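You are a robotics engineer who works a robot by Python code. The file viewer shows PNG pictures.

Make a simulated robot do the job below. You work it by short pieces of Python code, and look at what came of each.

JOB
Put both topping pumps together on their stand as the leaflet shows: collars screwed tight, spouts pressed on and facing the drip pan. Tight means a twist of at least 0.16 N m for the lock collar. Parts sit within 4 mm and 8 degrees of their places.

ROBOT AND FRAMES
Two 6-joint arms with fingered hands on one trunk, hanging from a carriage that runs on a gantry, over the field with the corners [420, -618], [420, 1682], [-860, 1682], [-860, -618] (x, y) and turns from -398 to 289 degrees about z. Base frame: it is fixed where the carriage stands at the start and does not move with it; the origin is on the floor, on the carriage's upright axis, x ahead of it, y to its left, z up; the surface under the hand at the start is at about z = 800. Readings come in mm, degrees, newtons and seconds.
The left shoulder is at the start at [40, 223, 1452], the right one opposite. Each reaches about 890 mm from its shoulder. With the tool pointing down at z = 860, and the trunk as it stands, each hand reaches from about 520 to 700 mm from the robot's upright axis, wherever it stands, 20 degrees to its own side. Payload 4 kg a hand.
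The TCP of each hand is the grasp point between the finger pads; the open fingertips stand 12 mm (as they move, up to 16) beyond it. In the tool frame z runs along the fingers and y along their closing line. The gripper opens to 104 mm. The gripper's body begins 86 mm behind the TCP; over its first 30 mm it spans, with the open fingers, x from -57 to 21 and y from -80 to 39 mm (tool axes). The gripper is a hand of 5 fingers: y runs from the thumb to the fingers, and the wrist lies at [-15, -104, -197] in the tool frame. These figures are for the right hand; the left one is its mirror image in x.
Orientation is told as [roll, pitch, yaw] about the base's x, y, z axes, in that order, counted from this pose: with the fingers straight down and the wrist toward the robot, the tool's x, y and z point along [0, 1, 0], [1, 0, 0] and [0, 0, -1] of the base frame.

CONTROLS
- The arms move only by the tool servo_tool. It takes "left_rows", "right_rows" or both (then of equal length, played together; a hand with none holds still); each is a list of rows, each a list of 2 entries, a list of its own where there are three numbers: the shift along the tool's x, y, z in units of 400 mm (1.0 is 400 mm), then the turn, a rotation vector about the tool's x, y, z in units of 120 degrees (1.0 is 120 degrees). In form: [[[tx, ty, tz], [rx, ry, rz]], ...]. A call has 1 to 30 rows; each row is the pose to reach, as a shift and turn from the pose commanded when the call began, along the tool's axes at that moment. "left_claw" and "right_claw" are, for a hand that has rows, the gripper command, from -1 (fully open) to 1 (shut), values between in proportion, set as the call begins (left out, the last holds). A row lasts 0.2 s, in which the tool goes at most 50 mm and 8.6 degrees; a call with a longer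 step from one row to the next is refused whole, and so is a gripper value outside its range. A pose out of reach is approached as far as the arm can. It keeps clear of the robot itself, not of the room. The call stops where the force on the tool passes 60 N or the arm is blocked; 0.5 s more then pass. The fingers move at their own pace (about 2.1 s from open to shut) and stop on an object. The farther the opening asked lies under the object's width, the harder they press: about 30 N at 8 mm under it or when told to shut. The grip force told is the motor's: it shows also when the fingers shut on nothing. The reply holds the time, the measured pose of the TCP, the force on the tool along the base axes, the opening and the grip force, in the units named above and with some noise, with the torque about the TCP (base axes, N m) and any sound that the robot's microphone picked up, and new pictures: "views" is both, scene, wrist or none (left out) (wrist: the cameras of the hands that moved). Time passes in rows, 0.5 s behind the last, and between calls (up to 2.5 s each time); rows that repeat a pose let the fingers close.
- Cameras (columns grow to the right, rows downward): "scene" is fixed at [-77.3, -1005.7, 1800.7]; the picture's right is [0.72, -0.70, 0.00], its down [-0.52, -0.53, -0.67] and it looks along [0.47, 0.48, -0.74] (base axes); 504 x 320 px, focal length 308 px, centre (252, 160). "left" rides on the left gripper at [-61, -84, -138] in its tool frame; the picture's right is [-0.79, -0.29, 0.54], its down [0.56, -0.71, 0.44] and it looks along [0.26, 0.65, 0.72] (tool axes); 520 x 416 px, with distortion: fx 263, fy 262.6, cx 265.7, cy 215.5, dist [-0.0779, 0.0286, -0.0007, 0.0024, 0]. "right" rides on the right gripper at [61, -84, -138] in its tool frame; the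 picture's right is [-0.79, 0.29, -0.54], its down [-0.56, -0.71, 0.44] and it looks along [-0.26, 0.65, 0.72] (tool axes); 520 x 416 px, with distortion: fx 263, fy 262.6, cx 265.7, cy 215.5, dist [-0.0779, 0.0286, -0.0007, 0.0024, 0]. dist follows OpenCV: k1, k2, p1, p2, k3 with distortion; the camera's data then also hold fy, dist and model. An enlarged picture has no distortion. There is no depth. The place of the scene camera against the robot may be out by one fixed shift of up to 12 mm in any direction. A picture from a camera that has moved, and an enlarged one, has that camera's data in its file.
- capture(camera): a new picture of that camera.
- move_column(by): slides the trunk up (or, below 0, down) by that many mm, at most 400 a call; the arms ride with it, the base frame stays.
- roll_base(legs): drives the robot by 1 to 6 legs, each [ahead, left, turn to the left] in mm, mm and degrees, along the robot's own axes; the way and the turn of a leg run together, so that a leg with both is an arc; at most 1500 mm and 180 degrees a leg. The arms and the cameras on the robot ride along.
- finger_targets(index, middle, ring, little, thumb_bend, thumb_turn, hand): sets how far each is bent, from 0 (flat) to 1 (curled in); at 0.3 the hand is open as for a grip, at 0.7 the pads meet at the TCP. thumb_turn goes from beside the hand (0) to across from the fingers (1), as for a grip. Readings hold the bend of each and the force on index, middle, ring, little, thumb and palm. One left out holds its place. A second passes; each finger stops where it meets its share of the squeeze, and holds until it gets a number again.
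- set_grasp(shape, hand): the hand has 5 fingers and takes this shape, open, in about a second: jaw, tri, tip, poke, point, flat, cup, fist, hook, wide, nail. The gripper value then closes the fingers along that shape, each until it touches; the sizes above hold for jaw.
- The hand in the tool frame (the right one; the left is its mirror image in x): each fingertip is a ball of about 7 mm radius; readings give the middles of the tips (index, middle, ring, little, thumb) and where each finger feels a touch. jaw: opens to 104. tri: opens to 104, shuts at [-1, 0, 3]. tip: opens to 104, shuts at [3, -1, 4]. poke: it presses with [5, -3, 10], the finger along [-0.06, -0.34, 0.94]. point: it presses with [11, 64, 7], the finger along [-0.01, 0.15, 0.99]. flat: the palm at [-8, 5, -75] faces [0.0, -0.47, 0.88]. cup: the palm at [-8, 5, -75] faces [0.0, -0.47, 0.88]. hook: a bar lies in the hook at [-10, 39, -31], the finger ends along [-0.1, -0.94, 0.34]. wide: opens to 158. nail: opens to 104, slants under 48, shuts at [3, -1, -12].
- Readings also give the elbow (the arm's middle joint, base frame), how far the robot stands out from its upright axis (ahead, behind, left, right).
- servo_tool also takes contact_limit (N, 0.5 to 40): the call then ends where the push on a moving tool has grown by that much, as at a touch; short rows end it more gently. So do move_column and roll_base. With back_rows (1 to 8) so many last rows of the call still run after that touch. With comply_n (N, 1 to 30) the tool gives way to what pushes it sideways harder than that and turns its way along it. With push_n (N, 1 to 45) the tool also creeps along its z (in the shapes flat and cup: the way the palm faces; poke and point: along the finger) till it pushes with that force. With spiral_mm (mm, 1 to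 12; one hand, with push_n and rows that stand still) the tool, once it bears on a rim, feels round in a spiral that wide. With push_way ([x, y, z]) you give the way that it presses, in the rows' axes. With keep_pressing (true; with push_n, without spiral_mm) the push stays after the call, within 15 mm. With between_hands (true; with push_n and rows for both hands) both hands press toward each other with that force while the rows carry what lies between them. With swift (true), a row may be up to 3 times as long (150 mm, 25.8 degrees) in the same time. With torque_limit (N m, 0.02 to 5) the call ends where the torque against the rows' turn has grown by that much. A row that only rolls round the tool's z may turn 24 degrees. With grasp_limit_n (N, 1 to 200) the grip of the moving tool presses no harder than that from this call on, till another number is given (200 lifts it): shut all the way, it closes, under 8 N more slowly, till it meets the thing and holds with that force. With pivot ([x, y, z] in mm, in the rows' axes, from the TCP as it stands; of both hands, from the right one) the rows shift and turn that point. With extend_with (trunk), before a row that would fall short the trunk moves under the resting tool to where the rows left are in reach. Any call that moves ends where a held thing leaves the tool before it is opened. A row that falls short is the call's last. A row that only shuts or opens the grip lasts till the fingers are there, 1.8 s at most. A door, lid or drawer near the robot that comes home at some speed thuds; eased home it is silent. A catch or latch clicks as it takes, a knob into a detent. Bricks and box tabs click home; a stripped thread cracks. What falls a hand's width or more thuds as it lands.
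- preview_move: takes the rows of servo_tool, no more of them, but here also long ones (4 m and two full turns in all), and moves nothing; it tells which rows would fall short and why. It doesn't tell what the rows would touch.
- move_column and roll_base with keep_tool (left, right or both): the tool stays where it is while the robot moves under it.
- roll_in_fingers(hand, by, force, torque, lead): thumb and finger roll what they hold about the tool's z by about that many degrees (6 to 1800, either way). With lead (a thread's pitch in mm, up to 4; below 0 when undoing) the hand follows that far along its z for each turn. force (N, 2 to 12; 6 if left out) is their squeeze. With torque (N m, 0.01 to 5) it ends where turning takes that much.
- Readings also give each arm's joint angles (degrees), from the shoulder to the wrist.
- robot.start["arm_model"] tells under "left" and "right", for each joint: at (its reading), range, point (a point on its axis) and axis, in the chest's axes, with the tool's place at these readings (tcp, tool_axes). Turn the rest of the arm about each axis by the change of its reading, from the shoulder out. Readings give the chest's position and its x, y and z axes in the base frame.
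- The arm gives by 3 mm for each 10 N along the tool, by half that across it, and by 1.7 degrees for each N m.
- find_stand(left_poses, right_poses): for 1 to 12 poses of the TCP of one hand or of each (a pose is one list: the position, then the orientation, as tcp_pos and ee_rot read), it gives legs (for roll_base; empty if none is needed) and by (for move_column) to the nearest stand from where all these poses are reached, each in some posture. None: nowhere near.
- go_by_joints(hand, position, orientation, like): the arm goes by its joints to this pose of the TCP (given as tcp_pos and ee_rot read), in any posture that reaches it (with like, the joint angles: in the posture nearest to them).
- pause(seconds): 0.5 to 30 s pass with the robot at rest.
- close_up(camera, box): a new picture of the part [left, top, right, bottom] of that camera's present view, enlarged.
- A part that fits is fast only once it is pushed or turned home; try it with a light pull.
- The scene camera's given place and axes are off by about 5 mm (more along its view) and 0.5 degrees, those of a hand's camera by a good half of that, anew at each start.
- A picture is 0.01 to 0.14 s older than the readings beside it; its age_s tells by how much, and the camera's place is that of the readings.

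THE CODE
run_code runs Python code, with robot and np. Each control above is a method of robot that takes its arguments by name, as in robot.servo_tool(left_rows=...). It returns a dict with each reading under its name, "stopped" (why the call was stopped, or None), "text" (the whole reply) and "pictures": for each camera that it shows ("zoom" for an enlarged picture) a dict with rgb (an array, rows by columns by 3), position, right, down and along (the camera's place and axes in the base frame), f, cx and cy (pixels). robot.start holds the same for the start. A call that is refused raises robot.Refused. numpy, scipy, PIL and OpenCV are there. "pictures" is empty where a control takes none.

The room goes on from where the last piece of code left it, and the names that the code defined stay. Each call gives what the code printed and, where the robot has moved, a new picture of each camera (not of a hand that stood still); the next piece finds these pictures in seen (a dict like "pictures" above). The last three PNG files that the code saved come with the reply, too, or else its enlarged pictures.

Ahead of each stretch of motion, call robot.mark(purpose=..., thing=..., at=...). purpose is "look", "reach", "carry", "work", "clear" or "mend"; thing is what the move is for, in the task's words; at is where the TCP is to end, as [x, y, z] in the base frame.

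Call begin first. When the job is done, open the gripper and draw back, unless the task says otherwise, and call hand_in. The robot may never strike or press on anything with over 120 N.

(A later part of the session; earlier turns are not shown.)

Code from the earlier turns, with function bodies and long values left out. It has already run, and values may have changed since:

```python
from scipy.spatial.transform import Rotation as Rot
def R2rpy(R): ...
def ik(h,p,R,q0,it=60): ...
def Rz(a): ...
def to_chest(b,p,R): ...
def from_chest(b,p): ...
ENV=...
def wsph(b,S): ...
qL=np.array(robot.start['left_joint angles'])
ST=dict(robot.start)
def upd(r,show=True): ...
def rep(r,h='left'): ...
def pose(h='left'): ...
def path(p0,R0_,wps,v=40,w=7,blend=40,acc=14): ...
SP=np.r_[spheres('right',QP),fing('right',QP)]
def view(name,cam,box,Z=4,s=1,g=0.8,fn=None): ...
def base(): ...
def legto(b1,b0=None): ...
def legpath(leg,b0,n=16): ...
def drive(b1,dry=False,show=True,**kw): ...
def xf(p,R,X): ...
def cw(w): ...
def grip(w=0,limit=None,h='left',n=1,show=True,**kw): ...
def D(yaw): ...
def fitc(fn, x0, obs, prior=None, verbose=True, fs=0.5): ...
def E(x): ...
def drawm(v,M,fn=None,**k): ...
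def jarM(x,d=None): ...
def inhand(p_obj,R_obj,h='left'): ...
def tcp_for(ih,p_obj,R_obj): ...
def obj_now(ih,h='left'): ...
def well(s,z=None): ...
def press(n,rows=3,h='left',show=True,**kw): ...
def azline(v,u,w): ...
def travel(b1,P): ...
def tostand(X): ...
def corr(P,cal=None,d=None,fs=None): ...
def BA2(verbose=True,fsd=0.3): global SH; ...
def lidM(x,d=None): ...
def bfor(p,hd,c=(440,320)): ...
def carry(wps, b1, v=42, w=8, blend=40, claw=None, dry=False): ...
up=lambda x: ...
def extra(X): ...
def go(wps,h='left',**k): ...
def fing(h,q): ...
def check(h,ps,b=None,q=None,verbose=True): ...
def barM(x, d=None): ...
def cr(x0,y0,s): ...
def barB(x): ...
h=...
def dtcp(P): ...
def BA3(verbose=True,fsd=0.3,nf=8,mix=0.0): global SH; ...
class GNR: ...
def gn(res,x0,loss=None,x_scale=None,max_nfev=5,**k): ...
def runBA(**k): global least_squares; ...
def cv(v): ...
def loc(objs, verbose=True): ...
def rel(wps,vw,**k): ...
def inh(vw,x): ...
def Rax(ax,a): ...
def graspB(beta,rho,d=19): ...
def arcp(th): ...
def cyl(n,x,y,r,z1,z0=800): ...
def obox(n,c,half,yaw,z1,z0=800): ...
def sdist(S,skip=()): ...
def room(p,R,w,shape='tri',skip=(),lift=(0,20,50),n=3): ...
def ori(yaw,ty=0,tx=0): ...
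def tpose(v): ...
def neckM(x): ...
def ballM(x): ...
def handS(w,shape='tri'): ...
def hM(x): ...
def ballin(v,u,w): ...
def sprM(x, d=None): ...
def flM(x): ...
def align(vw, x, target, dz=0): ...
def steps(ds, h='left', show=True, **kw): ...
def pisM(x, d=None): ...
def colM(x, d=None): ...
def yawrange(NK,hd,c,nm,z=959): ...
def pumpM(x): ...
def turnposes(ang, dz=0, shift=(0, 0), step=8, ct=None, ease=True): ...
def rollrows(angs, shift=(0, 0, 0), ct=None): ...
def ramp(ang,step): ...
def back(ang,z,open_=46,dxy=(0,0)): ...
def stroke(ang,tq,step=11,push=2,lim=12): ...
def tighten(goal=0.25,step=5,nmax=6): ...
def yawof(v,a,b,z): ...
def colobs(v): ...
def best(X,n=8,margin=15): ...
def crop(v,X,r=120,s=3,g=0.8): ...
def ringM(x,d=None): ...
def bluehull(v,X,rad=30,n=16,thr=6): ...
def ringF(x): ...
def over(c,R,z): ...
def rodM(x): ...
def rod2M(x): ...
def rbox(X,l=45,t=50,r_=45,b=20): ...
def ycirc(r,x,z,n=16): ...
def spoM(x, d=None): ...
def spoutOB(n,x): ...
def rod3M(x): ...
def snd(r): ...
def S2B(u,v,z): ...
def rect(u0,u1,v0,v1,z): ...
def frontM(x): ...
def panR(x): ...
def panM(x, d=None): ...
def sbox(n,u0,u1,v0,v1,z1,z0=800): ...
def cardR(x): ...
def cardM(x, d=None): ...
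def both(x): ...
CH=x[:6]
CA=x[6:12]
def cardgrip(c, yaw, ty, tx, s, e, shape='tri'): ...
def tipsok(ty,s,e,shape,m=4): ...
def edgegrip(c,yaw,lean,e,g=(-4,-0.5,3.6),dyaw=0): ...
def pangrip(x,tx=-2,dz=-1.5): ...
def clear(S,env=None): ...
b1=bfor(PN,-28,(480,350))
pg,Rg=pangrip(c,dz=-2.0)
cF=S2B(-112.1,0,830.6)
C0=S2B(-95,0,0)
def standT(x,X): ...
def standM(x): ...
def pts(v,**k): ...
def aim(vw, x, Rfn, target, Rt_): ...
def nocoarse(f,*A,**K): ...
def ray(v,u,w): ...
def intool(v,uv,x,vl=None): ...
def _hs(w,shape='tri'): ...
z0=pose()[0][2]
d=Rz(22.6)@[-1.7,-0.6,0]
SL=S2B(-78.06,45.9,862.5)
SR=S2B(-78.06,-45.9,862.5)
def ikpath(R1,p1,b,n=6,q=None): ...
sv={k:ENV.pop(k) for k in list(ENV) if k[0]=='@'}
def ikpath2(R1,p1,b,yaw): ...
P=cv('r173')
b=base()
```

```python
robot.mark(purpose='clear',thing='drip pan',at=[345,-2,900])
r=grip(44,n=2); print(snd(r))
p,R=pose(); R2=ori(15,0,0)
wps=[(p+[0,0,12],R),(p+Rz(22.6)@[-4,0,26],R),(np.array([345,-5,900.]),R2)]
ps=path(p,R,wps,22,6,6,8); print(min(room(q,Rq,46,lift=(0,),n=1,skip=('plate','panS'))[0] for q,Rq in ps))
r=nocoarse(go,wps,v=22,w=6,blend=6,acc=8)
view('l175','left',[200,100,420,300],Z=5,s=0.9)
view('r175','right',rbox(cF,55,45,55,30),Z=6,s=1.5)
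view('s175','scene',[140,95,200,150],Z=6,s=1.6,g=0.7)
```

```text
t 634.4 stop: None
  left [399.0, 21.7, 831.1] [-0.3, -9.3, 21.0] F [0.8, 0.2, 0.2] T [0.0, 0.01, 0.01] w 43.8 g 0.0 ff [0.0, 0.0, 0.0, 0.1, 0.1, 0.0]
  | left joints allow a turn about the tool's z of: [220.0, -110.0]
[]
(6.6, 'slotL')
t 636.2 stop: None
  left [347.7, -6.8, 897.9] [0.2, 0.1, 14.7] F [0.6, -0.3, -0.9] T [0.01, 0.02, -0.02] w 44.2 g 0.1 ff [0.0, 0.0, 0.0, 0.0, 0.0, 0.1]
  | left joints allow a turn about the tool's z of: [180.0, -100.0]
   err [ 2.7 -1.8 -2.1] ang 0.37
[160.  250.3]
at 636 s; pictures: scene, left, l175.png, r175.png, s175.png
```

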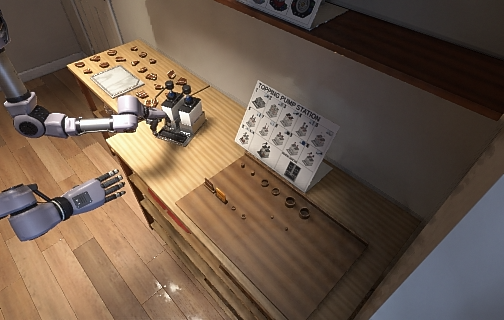

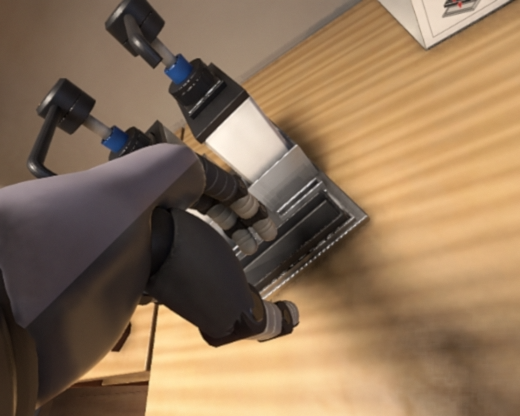

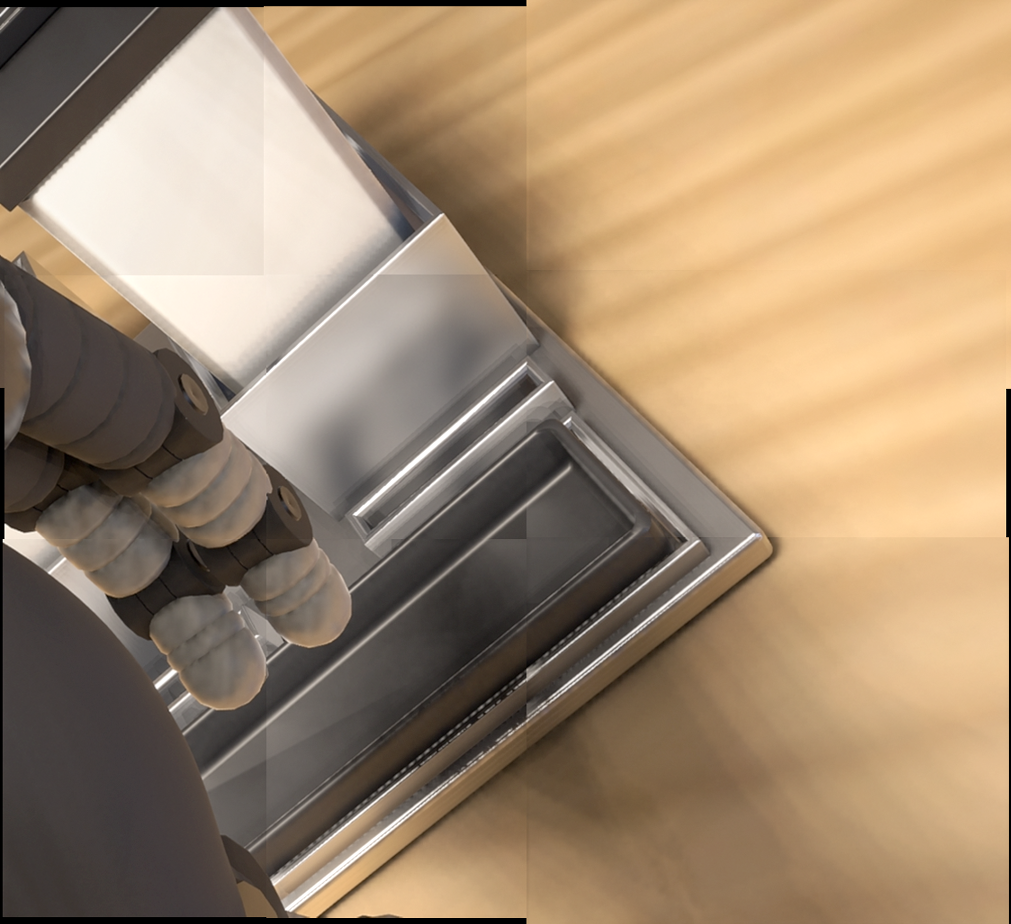

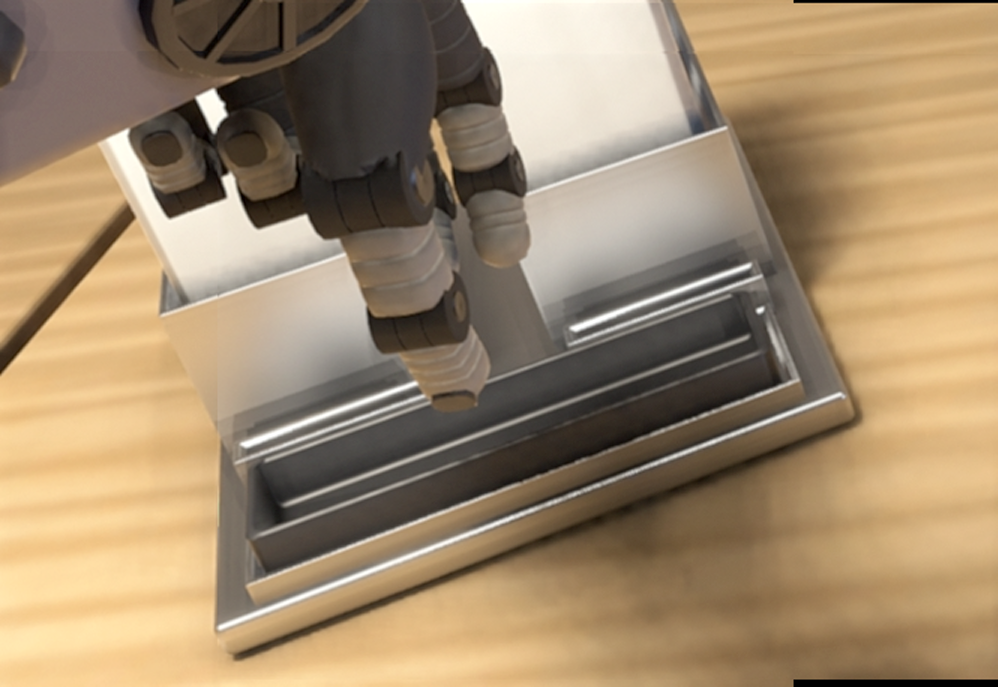

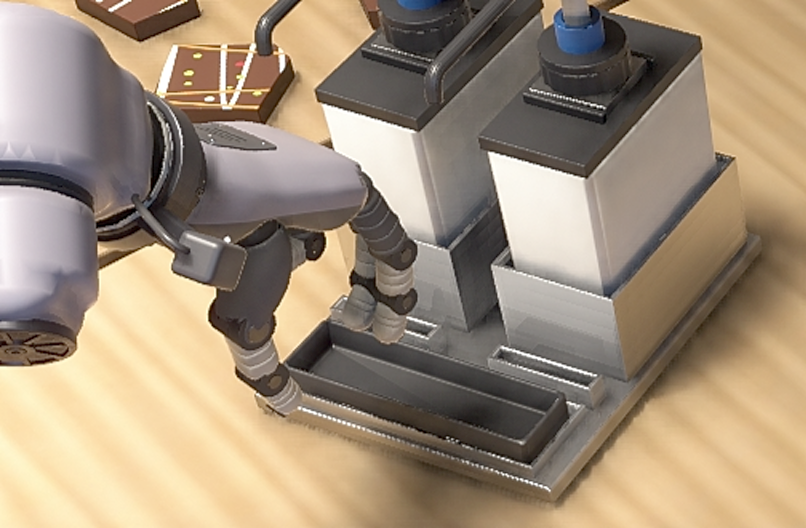

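```python
oT=pts('l175',Rbl=(345,515),Rbr=(529,355),Rfr=(555,382),Rfl=(372,552),Pfr=(701,540),Pfr0=(711,551),wRfr=(444,214),wRfr0=(538,343))+pts('r175',wRfr=(728,127),wLfl=(161,314),Pfl=(249,585),Pfr=(801,381),Pfl0=(255,602))
oP=[('l175','top',[(550,420),(470,484),(385,556),(600,461),(645,510),(647,530),(560,603),(400,738),(270,850)]),
('r175','top',[(745,291),(620,333),(500,374),(310,440),(256,458),(247,500),(252,540),(400,489),(600,414),(764,352)])]
a=loc({'p':dict(fn=panM,x=np.r_[S2B(-112,0,830.3),-67.4,0,0],obs=oP),'st':dict(fn=standM,x=[0,0,0,0],obs=oT,sd=[2,2,1,1])})
B=(panM(a['p'])['bot']-C0-a['st'][:3])@Rz(a['st'][3])+C0; Bs=tostand(B); print(np.round(Bs[[2,7,12,17]],1)); print(Bs.min(0),Bs.max(0))
M=panM(a['p']); drawm('l175',M,'a.png',crop=[150,330,800,920],s=1.4); drawm('r175',M,'b.png',crop=[180,200,900,680],s=1.3)
```

```text
big res p r175 top [-0.1 -0.4  0.   0.4  0.8 -1.1  0.1  0.4 -0.1 -0.5]
   big res st l175 PRfl [-1.2 -1.9]
p [400.53, 21.2, 829.54, -66.47, 0.5, 0.64] sd [0.91, 0.73, 0.88, 0.57, 0.54, 0.44]
st [0.18, -0.91, -0.13, -0.08] sd [0.77, 0.67, 0.67, 0.18]
[[ -93.7  -67.5  811.5]
 [ -96.2   70.   813. ]
 [-133.6   69.3  812.7]
 [-131.1  -68.2  811.2]]
[-134.8  -69.4  811.2] [-92.5  71.2 813. ]
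at 636 s; pictures: a.png, b.png
```

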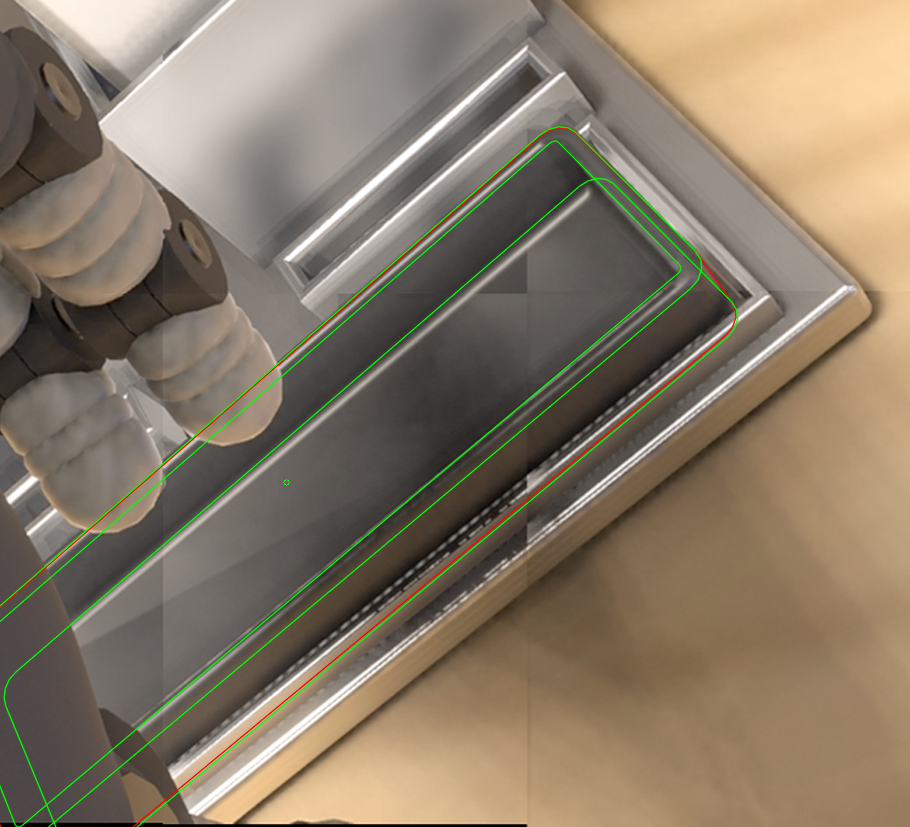

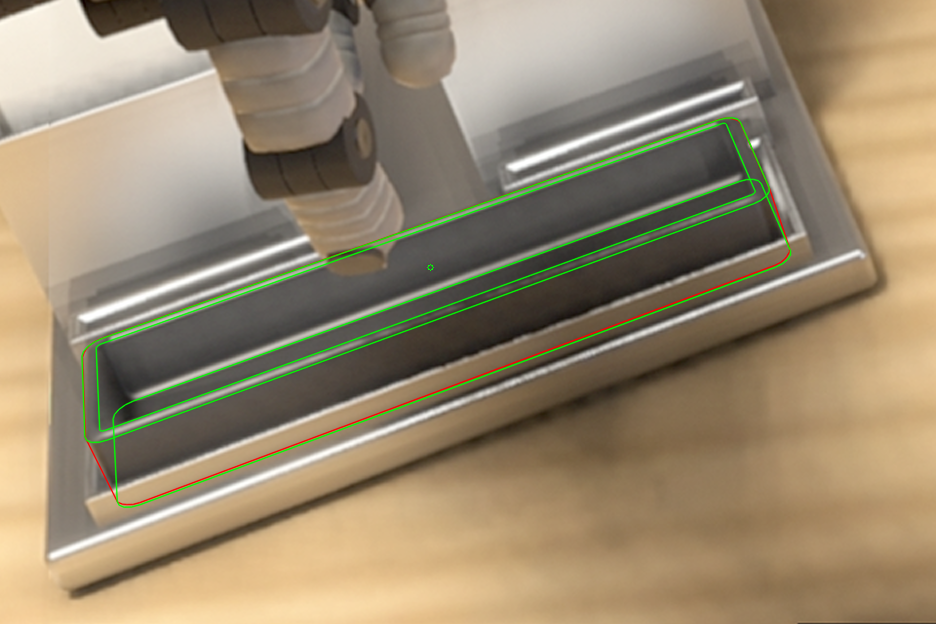

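```python
robot.mark(purpose='reach',thing='chocolate card',at=[334,-336,857])
r=upd(robot.set_grasp(shape='tip',hand='left'),False); print(r['left_fingertips'],r['left_gripper_width'])
b1=bfor(CH,-25,(480,320)); drive(b1,show=False); rep(ST); print(base())
p,R=pose()
pg,Rg=edgegrip(CH[:3],0,50,8,g=(-5,-0.5,3.6))
y0=R2rpy(R)[2]; h=pg+[-6,0,32]
wps=[(p+(h-p)*0.3+[0,0,8],ori(y0+(-90-y0)*0.5)),(p+(h-p)*0.6+[0,0,12],Rax([0,1,0],-12)@ori(-82)),(h,Rg)]
ps=go(wps,dry=True,v=40,w=8,blend=40)
print([ (room(q,Rq,w_,'tip',lift=(0,),n=1)[0]) for (q,Rq),w_ in zip(ps,np.clip(104-8*np.arange(len(ps)),58,104))])
print([np.round(ik('left',*to_chest(base(),q,Rq),np.array(ST['left_joint angles']))[0]).tolist() for q,Rq in ps[:1]])
```

```text
[[-10.6, 56.7, 2.6], [9.8, -3.5, -43.4], [26.3, -7.1, -55.6], [42.3, -8.5, -61.2], [0.0, -58.4, 0.9]] 92.8
leg [ 153.1 -394.7    9.8] {'left': (9.0, '@tubeL', 18), 'right': (201.0, 'sill', 13)} ymin -423 tcp max x 348 end [ 276.9 -336.   898. ]
Traceback (most recent call last):
  File "code291", line 3, in <module>
    b1=bfor(CH,-25,(480,320)); drive(b1,show=False); rep(ST); print(base())
                               ~~~~~^^^^^^^^^^^^^^^
  File "code23", line 28, in drive
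    if min(c[0] for c in cl.values())<15: raise Exception('unsafe drive')
                                          ^^^^^^^^^^^^^^^^^^^^^^^^^^^^^^^
Exception: unsafe drive
at 637 s; pictures: scene, left
```

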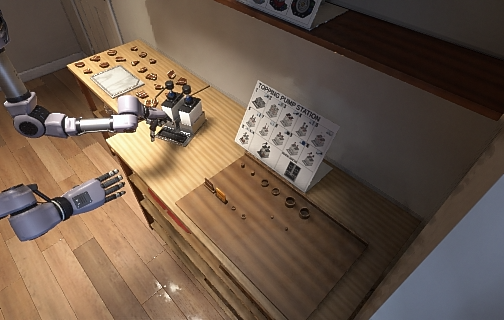

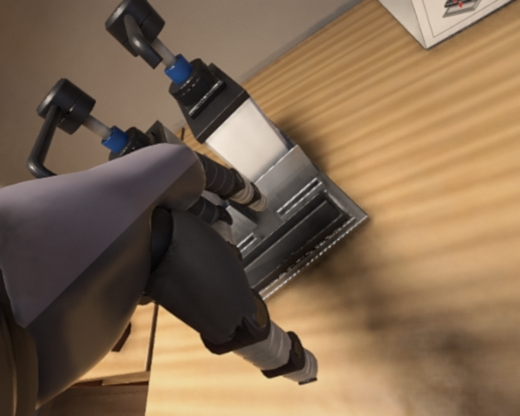

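```python
def drivefine(b1,w,shape,skip=(),extra=None):
    b0=base(); bs=legpath(legto(b1),b0); c=to_chest(b0,*pose()); o=[]
    for b in bs:
        o.append(room(from_chest(b,c[0]),Rz(b[2])@c[1],w,shape,lift=(0,),n=1,skip=skip)[0])
    return min(o),o[-1]
q=drivefine(b1,100,'tip'); print(q)
assert q[0][0]>15
nocoarse(drive,b1,show=False); rep(ST); print(base())
p,R=pose()
pg,Rg=edgegrip(CH[:3],0,50,8,g=(-5,-0.5,3.6))
y0=R2rpy(R)[2]; h=pg+[-6,0,32]
wps=[(p+(h-p)*0.3+[0,0,8],ori(y0+(-90-y0)*0.5)),(p+(h-p)*0.6+[0,0,12],Rax([0,1,0],-12)@ori(-82)),(h,Rg)]
ps=go(wps,dry=True,v=40,w=8,blend=40)
print([ (room(q,Rq,w_,'tip',lift=(0,),n=1)[0]) for (q,Rq),w_ in zip(ps,np.clip(104-8*np.arange(len(ps)),58,104))])
```

```text
((24.0, 'choc'), (24.0, 'choc'))
leg [ 153.1 -394.7    9.8] {'left': (83.0, 'table', 19), 'right': (201.0, 'sill', 13)} ymin -423 tcp max x 348 end [ 276.9 -336.   898. ]
t 642.0 stop: None
  left [276.0, -335.3, 898.0] [0.2, 0.0, 24.4] F [0.5, 0.1, 0.4] T [-0.03, 0.03, 0.0] w 92.9 g 0.1 ff [0.0, 0.0, 0.0, 0.1, 0.0, 0.1]
[-236.7 -422.1  -25.3 1451.2]
check left n 21 ikerr 0.1 margin 15 dq 9 j2min -8 clear (104.0, 'table', 17) q [-12.4  13.2   0.   97.8  43.1 -30.8 -98.9]
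every row is in reach
left fingertips at the last pose, as now bent (base frame): [[323.0, -394.0, 883.0], [298.0, -333.0, 931.0], [302.0, -330.0, 949.0], [307.0, -328.0, 965.0], [329.0, -278.0, 892.0]]
[(24.3, 'choc'), (24.8, 'choc'), (25.6, 'choc'), (26.6, 'choc'), (27.9, 'choc'), (29.7, 'choc'), (31.5, 'choc'), (32.7, 'choc'), (34.0, 'choc'), (35.4, 'choc'), (36.9, 'choc'), (38.4, 'choc'), (39.8, 'car'), (40.8, 'car'), (39.9, 'car'), (35.9, 'car'), (30.6, 'car'), (25.4, 'car'), (20.7, 'car'), (17.9, 'car'), (16.8, 'car')]
at 642 s; pictures: scene, right, left
```

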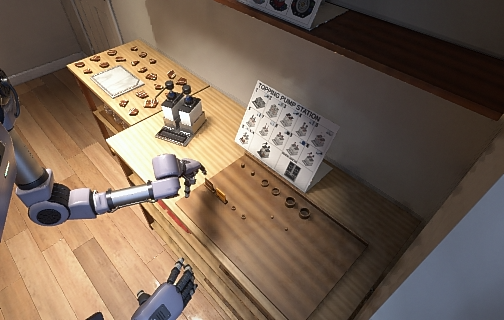

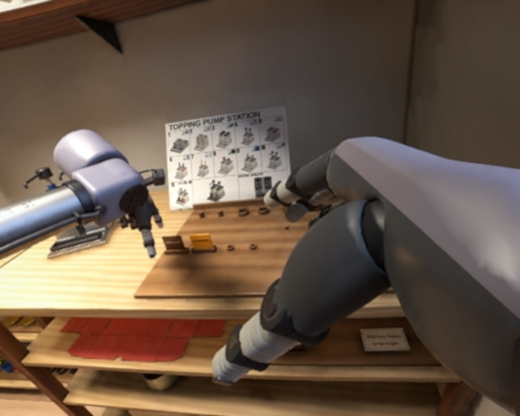

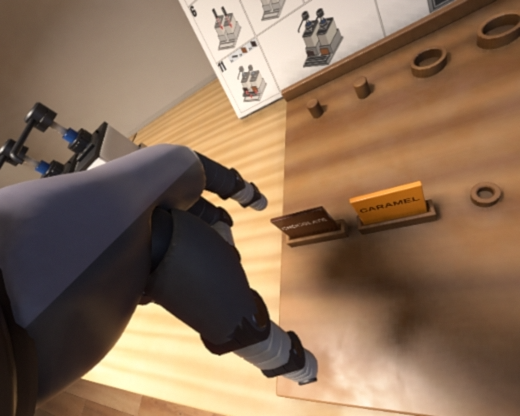

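```python
def edgegrip2(c,yaw,lean,e,ti,tt):
    # ti, tt: middles of the index and thumb tips in the tool frame
    ti,tt=np.array(ti,float),np.array(tt,float); d=(ti-tt)/np.linalg.norm(ti-tt)
    Q=Rot.align_vectors([[0,1,0]],[d])[0].as_matrix()
    R=Rax(Rz(yaw)[:,1],-lean)@ori(yaw-90,0,0)@Q
    return np.array(c,float)+[0,0,-e]-R@(ti+tt)/2,R
pg,Rg=edgegrip2(CH[:3],0,50,8,[-8.3,33,4],[-1,-33,3]); h=pg+[-4,0,30]
wps[-1]=(h,Rg)
r=go(wps,v=40,w=8,blend=40,claw=cw(56)); print(r['left_fingertips'],r['left_joint angles'])
view('l176','left',[205,190,380,400],Z=6,s=0.85)
view('r176','right',rbox(CH[:3],50,40,55,25),Z=6,s=1.6)
```

```text
t 649.0 stop: None
  left [329.8, -334.7, 890.3] [49.8, -5.2, -86.5] F [-0.2, 0.0, -0.3] T [0.02, 0.01, 0.02] w 55.6 g 0.0 ff [0.0, 0.1, 0.1, 0.0, 0.0, 0.0]
  | left joints allow a turn about the tool's z of: [120.0, -30.0]
   err [-0.3  0.7  0.1] ang 0.21
[[-9.4, 33.7, 3.9], [11.0, -3.9, -47.2], [26.2, -7.6, -55.5], [42.3, -8.5, -61.2], [-0.1, -34.8, 3.9]] [-12.9, 13.5, 0.0, 96.6, 47.7, -25.9, -98.2]
[171.4 237.1]
at 649 s; pictures: scene, left, l176.png, r176.png
```

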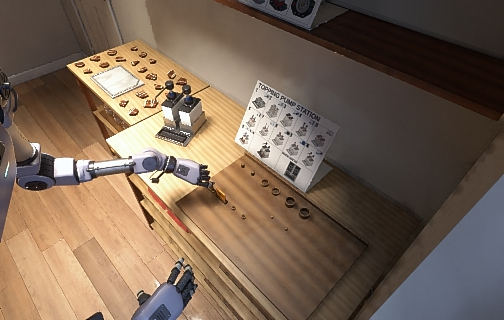

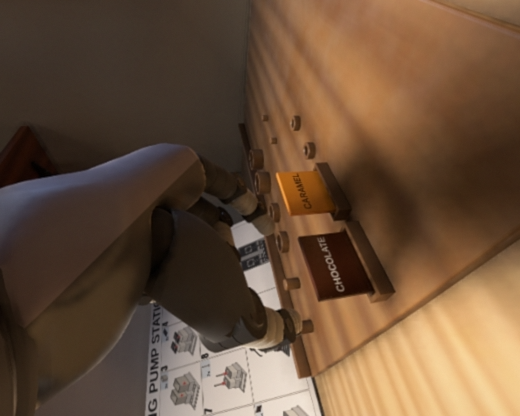

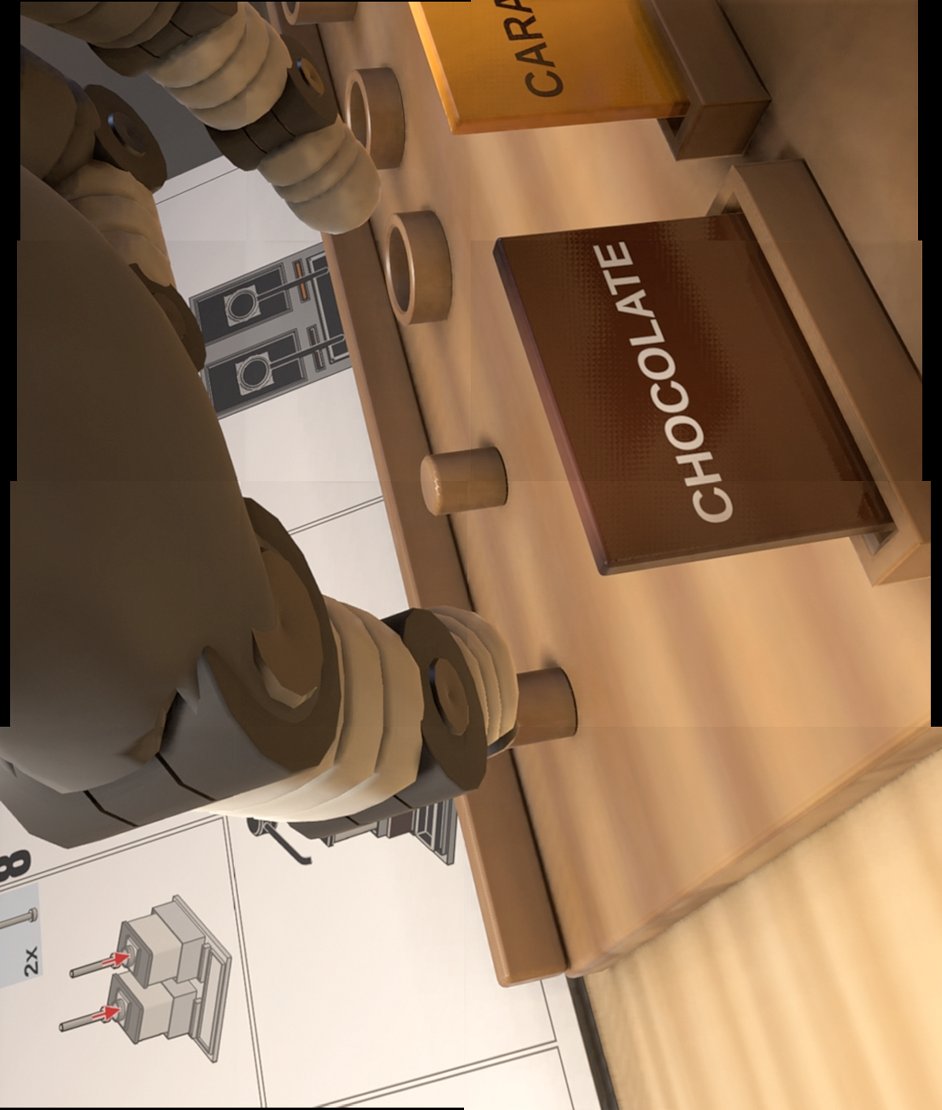

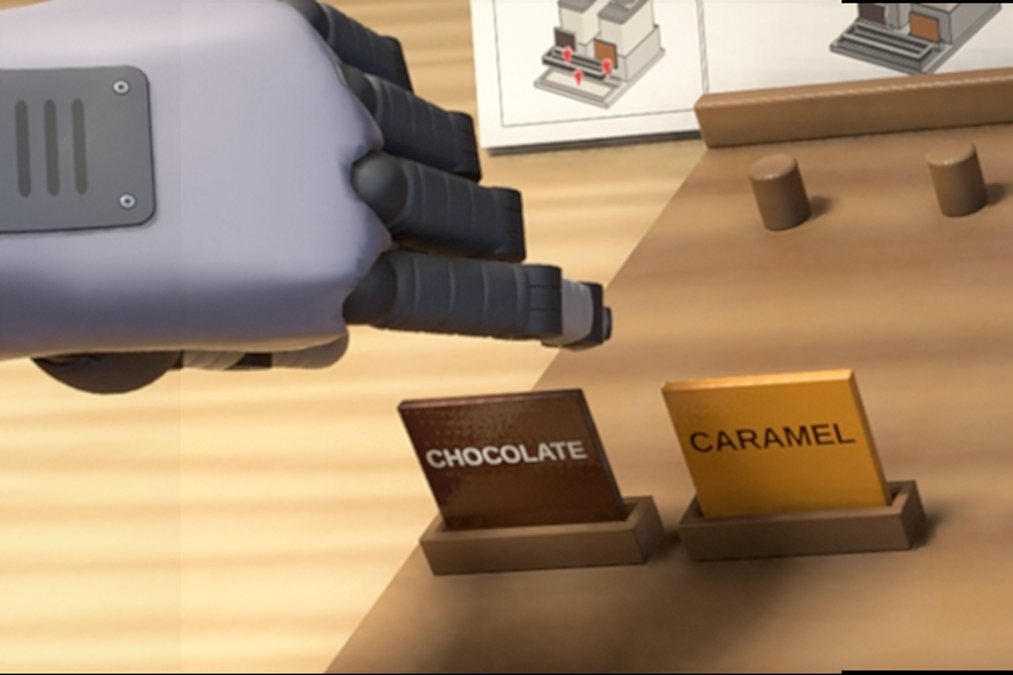

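```python
c_=robot.capture(camera='left'); print([k for k in c_ if 'tip' in k or 'tcp' in k])
def tips(n=8):
    T=[robot.capture(camera='scene').get('left_fingertips') for _ in range(n)]
    if T[0] is None: return np.array(ST['left_fingertips'])
    T=np.array(T,float); print('sd',np.round(T.std(0)[[0,4]],2).tolist()); return T.mean(0)
TP=tips(); print(np.round(TP[[0,4]],2).tolist())
oC=pts('l176',tbr=(493,249),tfr=(499,238),tfl=(611,567),tbl=(600,574))+[('l176','H',[(600,227),(735,214),(750,556),(880,533)])]+pts('r176',tbl=(402,400),tfl=(398,407),tbr=(582,388),tfr=(583,395))+[('r176','H',[(444,526),(627,516),(420,463),(605,452)])]
oK=pts('l176',tfl=(462,129),tbl=(452,134))+[('l176','H',[(600,124),(685,117),(412,10)])]+pts('r176',tbl=(665,381),tfl=(662,388),tbr=(852,369),tfr=(854,377))+[('r176','H',[(702,514),(890,502)])]
a=loc({'c':dict(fn=cardM,x=CH,obs=oC,sd=[3,3,1,1,.3,2]),'k':dict(fn=cardM,x=CA,obs=oK,sd=[3,3,1,1,.3,2])})
pt,Rt=tpose('l176'); print(pt,pose()[0]); W=xf(pt,Rt,TP[[0,4]]); print(np.round(W,1))
M={'H':cardM(a['c'])['H'],'front':cardM(a['c'])['front'],'H2':cardM(a['k'])['H']}
def ball(X,r=7.2):
    g=np.random.default_rng(0).normal(size=(400,3)); return X+r*g/np.linalg.norm(g,axis=1)[:,None]
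M['Hi']=ball(W[0]); M['Ht']=ball(W[1])
drawm('l176',M,'a.png',crop=[200,0,942,800]); drawm('r176',M,'b.png',crop=[250,220,950,600],s=1.4)
```

```text
[]
[[-9.4, 33.7, 3.9], [-0.1, -34.8, 3.9]]
   big res c r176 Ptfr [-1.5  0.3]
   big res k r176 Ptfr [-1.5  0. ]
c [335.24, -335.57, 862.07, -0.08, 0.19, 0.16] sd [0.89, 0.66, 0.55, 0.47, 0.21, 0.69]
k [335.51, -407.49, 862.16, -0.34, -0.02, 1.15] sd [0.89, 0.71, 0.56, 0.63, 0.26, 0.8]
[ 330.4 -335.2  891. ] [ 329.8 -334.7  890.3]
[[ 329.5 -369.8  884.4]
 [ 331.2 -300.7  885.2]]
at 649 s; pictures: a.png, b.png
```

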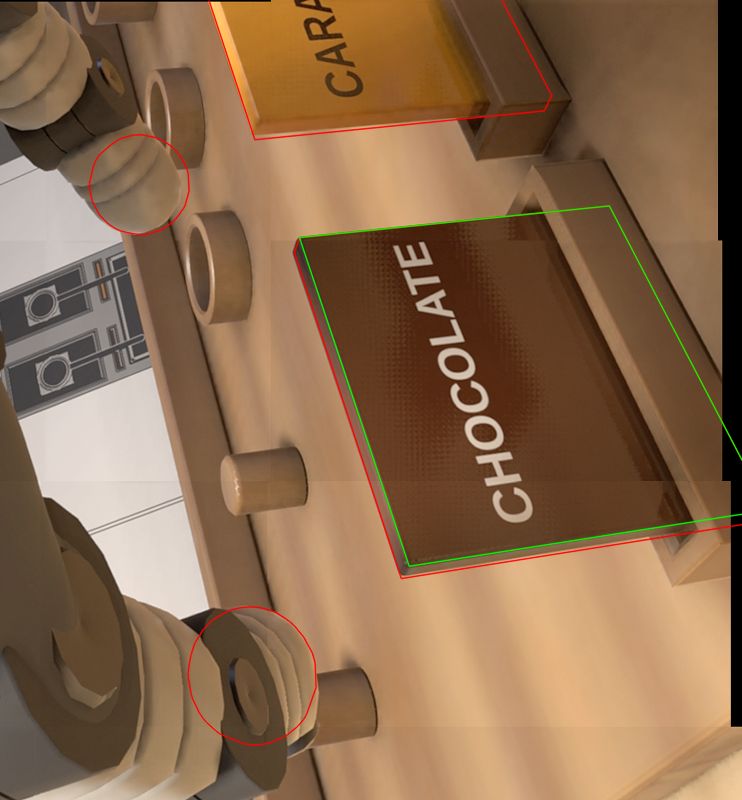

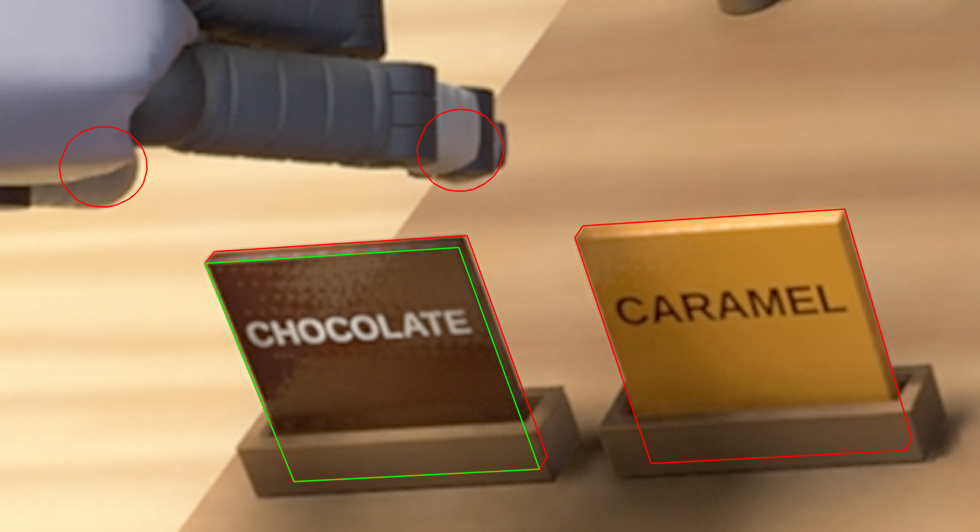

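```python
view('r176b','right',rbox(CH[:3],30,30,25,12),Z=6,s=3)
G_=np.random.default_rng(0).normal(size=(500,3)); G_/=np.linalg.norm(G_,axis=1)[:,None]
def tipM(x): return dict(H=np.array(x[:3])+(x[3] if len(x)>3 else 7.2)*G_)
oI=[('l176','H',[(381,190),(372,215),(345,233),(320,230),(376,165)]),('r176','H',[(543,343),(560,348)])]
oTh=[('l176','H',[(518,680),(515,720),(505,645),(480,617)]),('r176','H',[(347,340),(342,357),(325,368),(305,369)])]
a=loc({'c':dict(fn=cardM,x=CH,obs=oC,sd=[3,3,1,1,.3,2]),'i':dict(fn=tipM,x=W[0],obs=oI,sd=[2,2,2]),'t':dict(fn=tipM,x=W[1],obs=oTh,sd=[2,2,2])})
pt,Rt=tpose('l176'); print(np.round((np.array([a['i'],a['t']])-pt)@Rt,1), pt)
M={'H':cardM(a['c'])['H'],'front':cardM(a['c'])['front'],'Hi':tipM(a['i'])['H'],'Ht':tipM(a['t'])['H']}
drawm('l176',M,'a.png',crop=[200,0,942,800]); drawm('r176b',M,'b.png')
```

```text
[171.4 237.1]
   big res c r176 Ptfr [-1.6  0.3]
   big res i r176 H [-0.7  1.2]
c [335.71, -335.74, 861.81, -0.18, 0.18, 0.12] sd [0.8, 0.63, 0.58, 0.47, 0.21, 0.68]
i [328.54, -369.04, 885.7] sd [0.83, 0.72, 0.62]
t [330.54, -299.49, 885.14] sd [0.93, 0.64, 0.6]
[[ -8.9  33.    2.1]
 [ -0.5 -36.    3.3]] [ 330.6 -335.2  890.9]
at 649 s; pictures: r176b.png, a.png, b.png
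```

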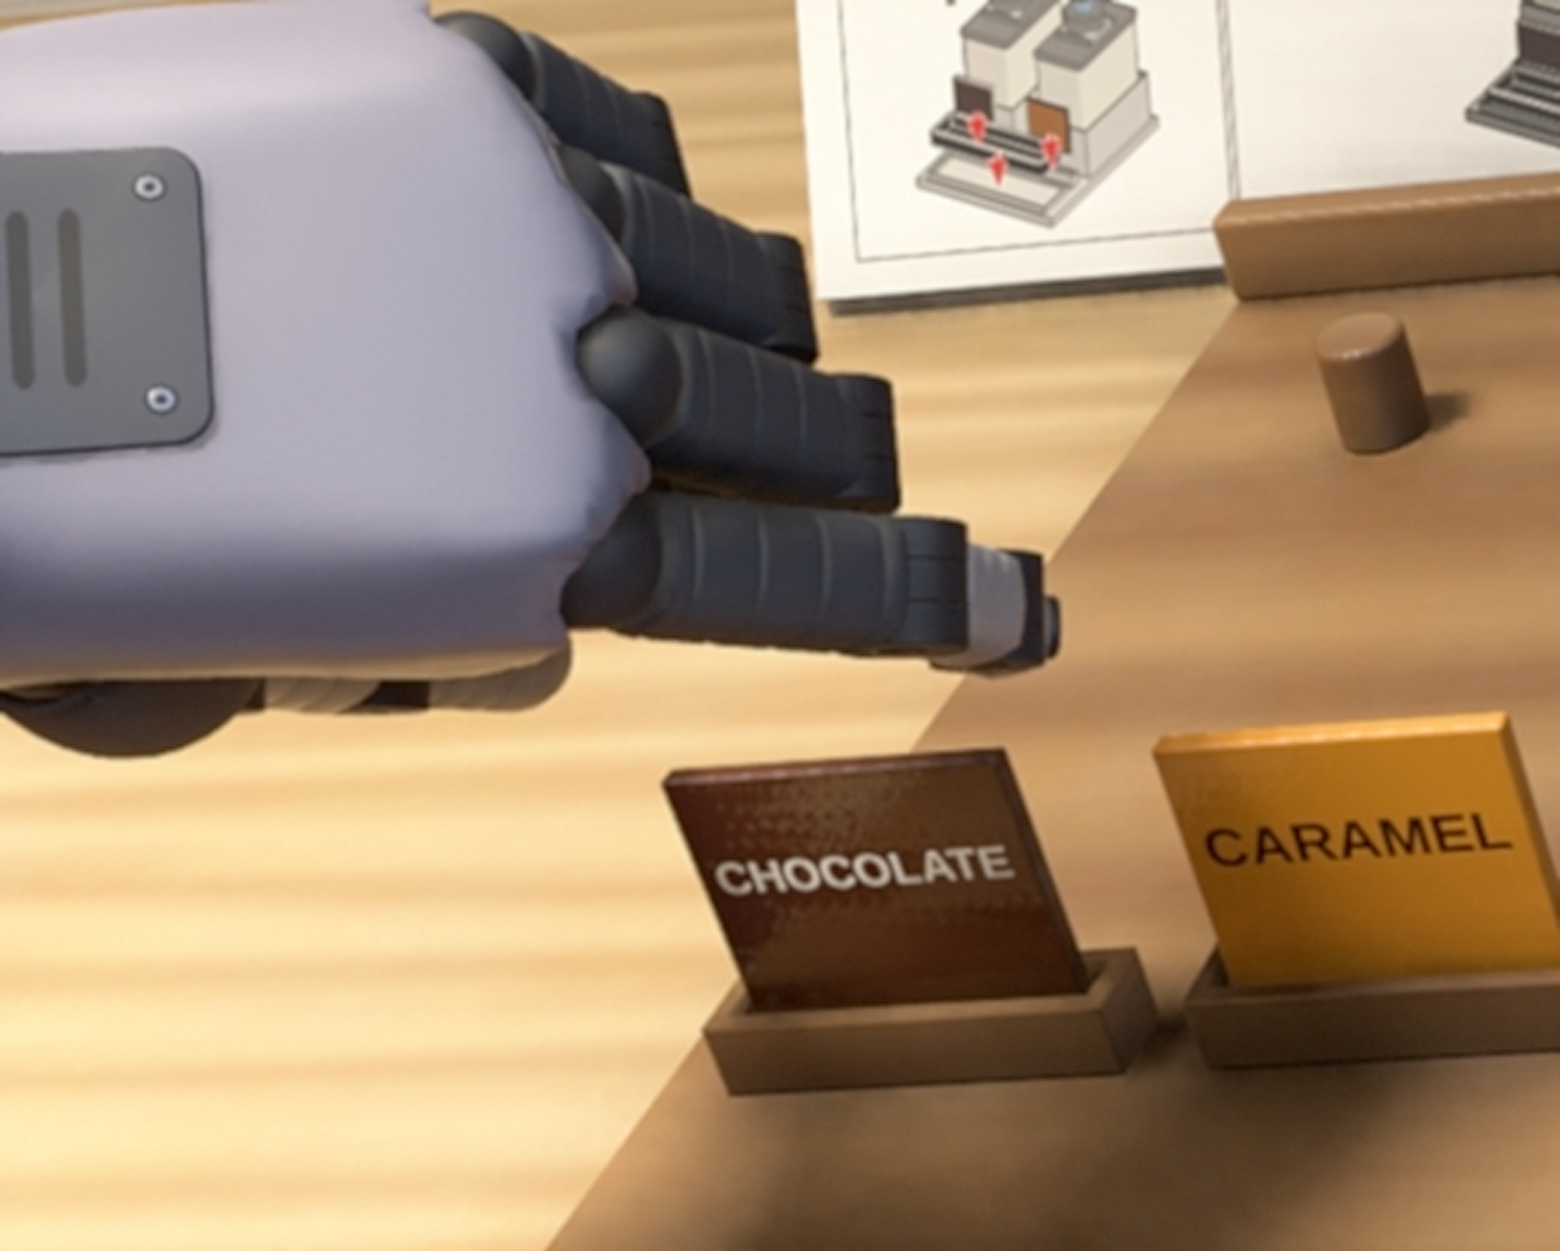

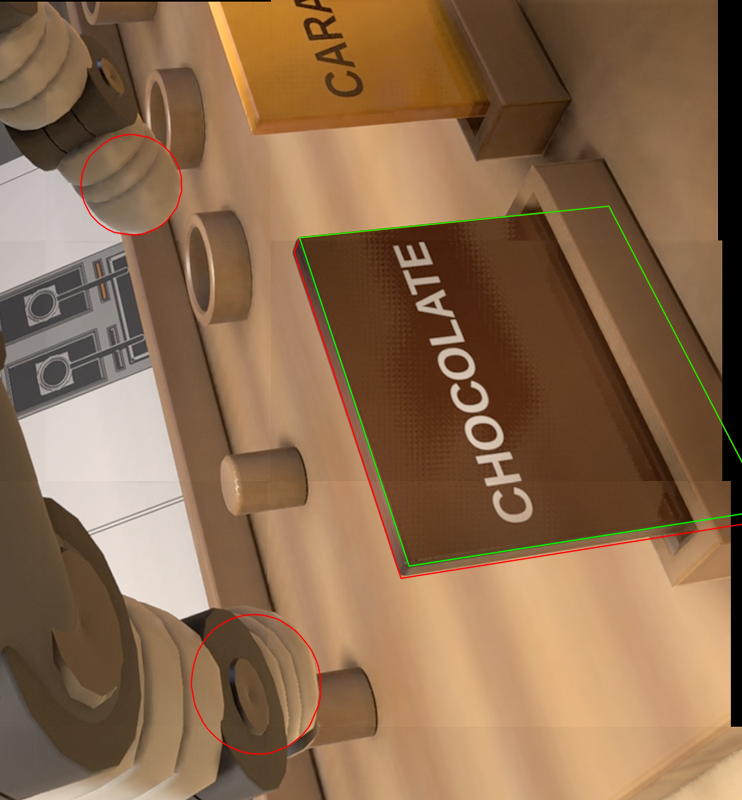

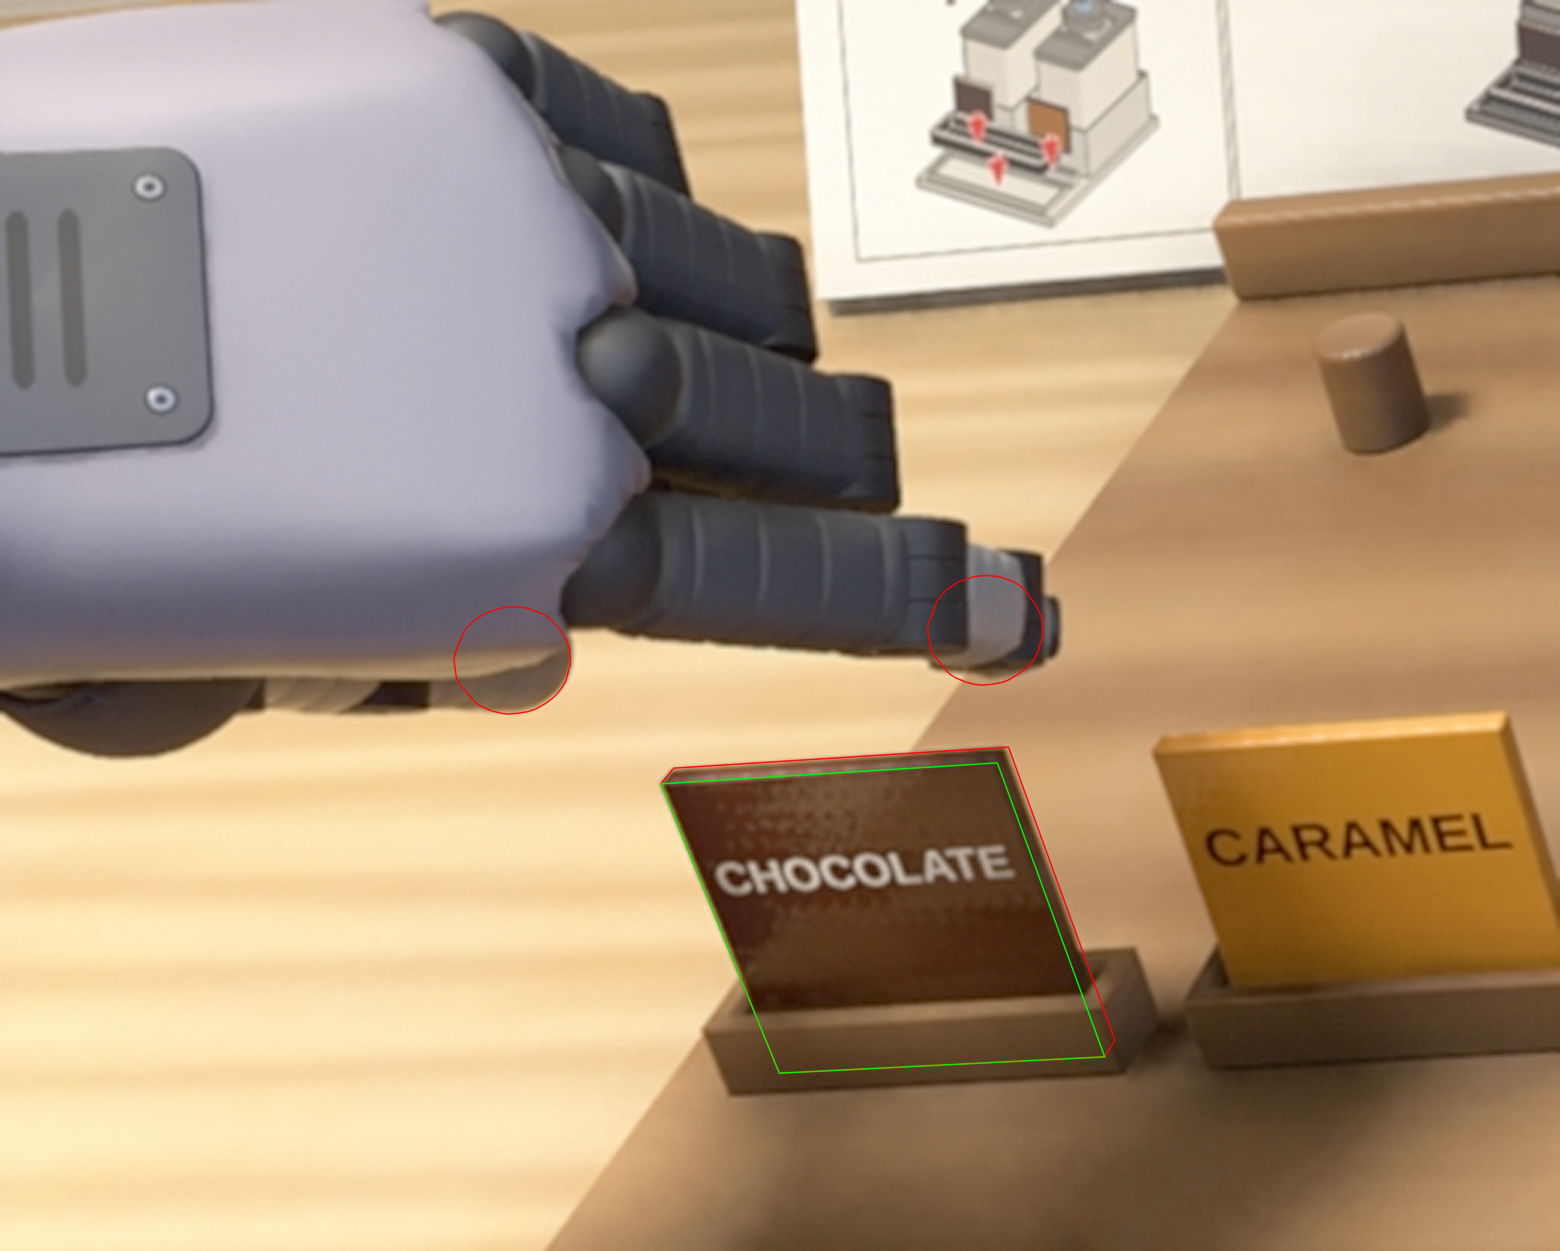

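```python
pt,Rt=tpose('l176'); Wm=(np.array([a['i'],a['t']])*2+xf(pt,Rt,TP[[0,4]]))/3; TI,TT=(Wm-pt)@Rt; print(TI,TT)
c=a['c']; pg,Rg=edgegrip2(c[:3]+[-0.2,0,0],c[3],50,7.5,TI,TT); print(pg-pt,R2rpy(Rg))
r=rel([(pg+[0,0,16],Rg),(pg,Rg)],'l176',v=10,w=4,blend=4,acc=6,contact_limit=2.0)
view('l177','left',[205,190,380,400],Z=6,s=0.85)
view('r177','right',rbox(CH[:3],30,30,25,12),Z=6,s=2)
```

```text
[-9.1 33.3  2.7] [ -0.3 -35.6   3.5]
[  5.7  -1.1 -30.9] [ 49.8  -5.1 -85. ]
t 650.7 stop: None
  left [336.3, -337.2, 860.1] [49.7, -5.1, -85.0] F [0.6, 0.1, 0.2] T [-0.02, 0.01, -0.01] w 55.6 g 0.0 ff [0.0, 0.0, 0.0, 0.0, 0.0, 0.0]
  | left joints allow a turn about the tool's z of: [140.0, -20.0]
   err [ 0.8 -1.4  0.7] ang 0.12
[171.3 237.1]
at 651 s; pictures: scene, left, l177.png, r177.png
```

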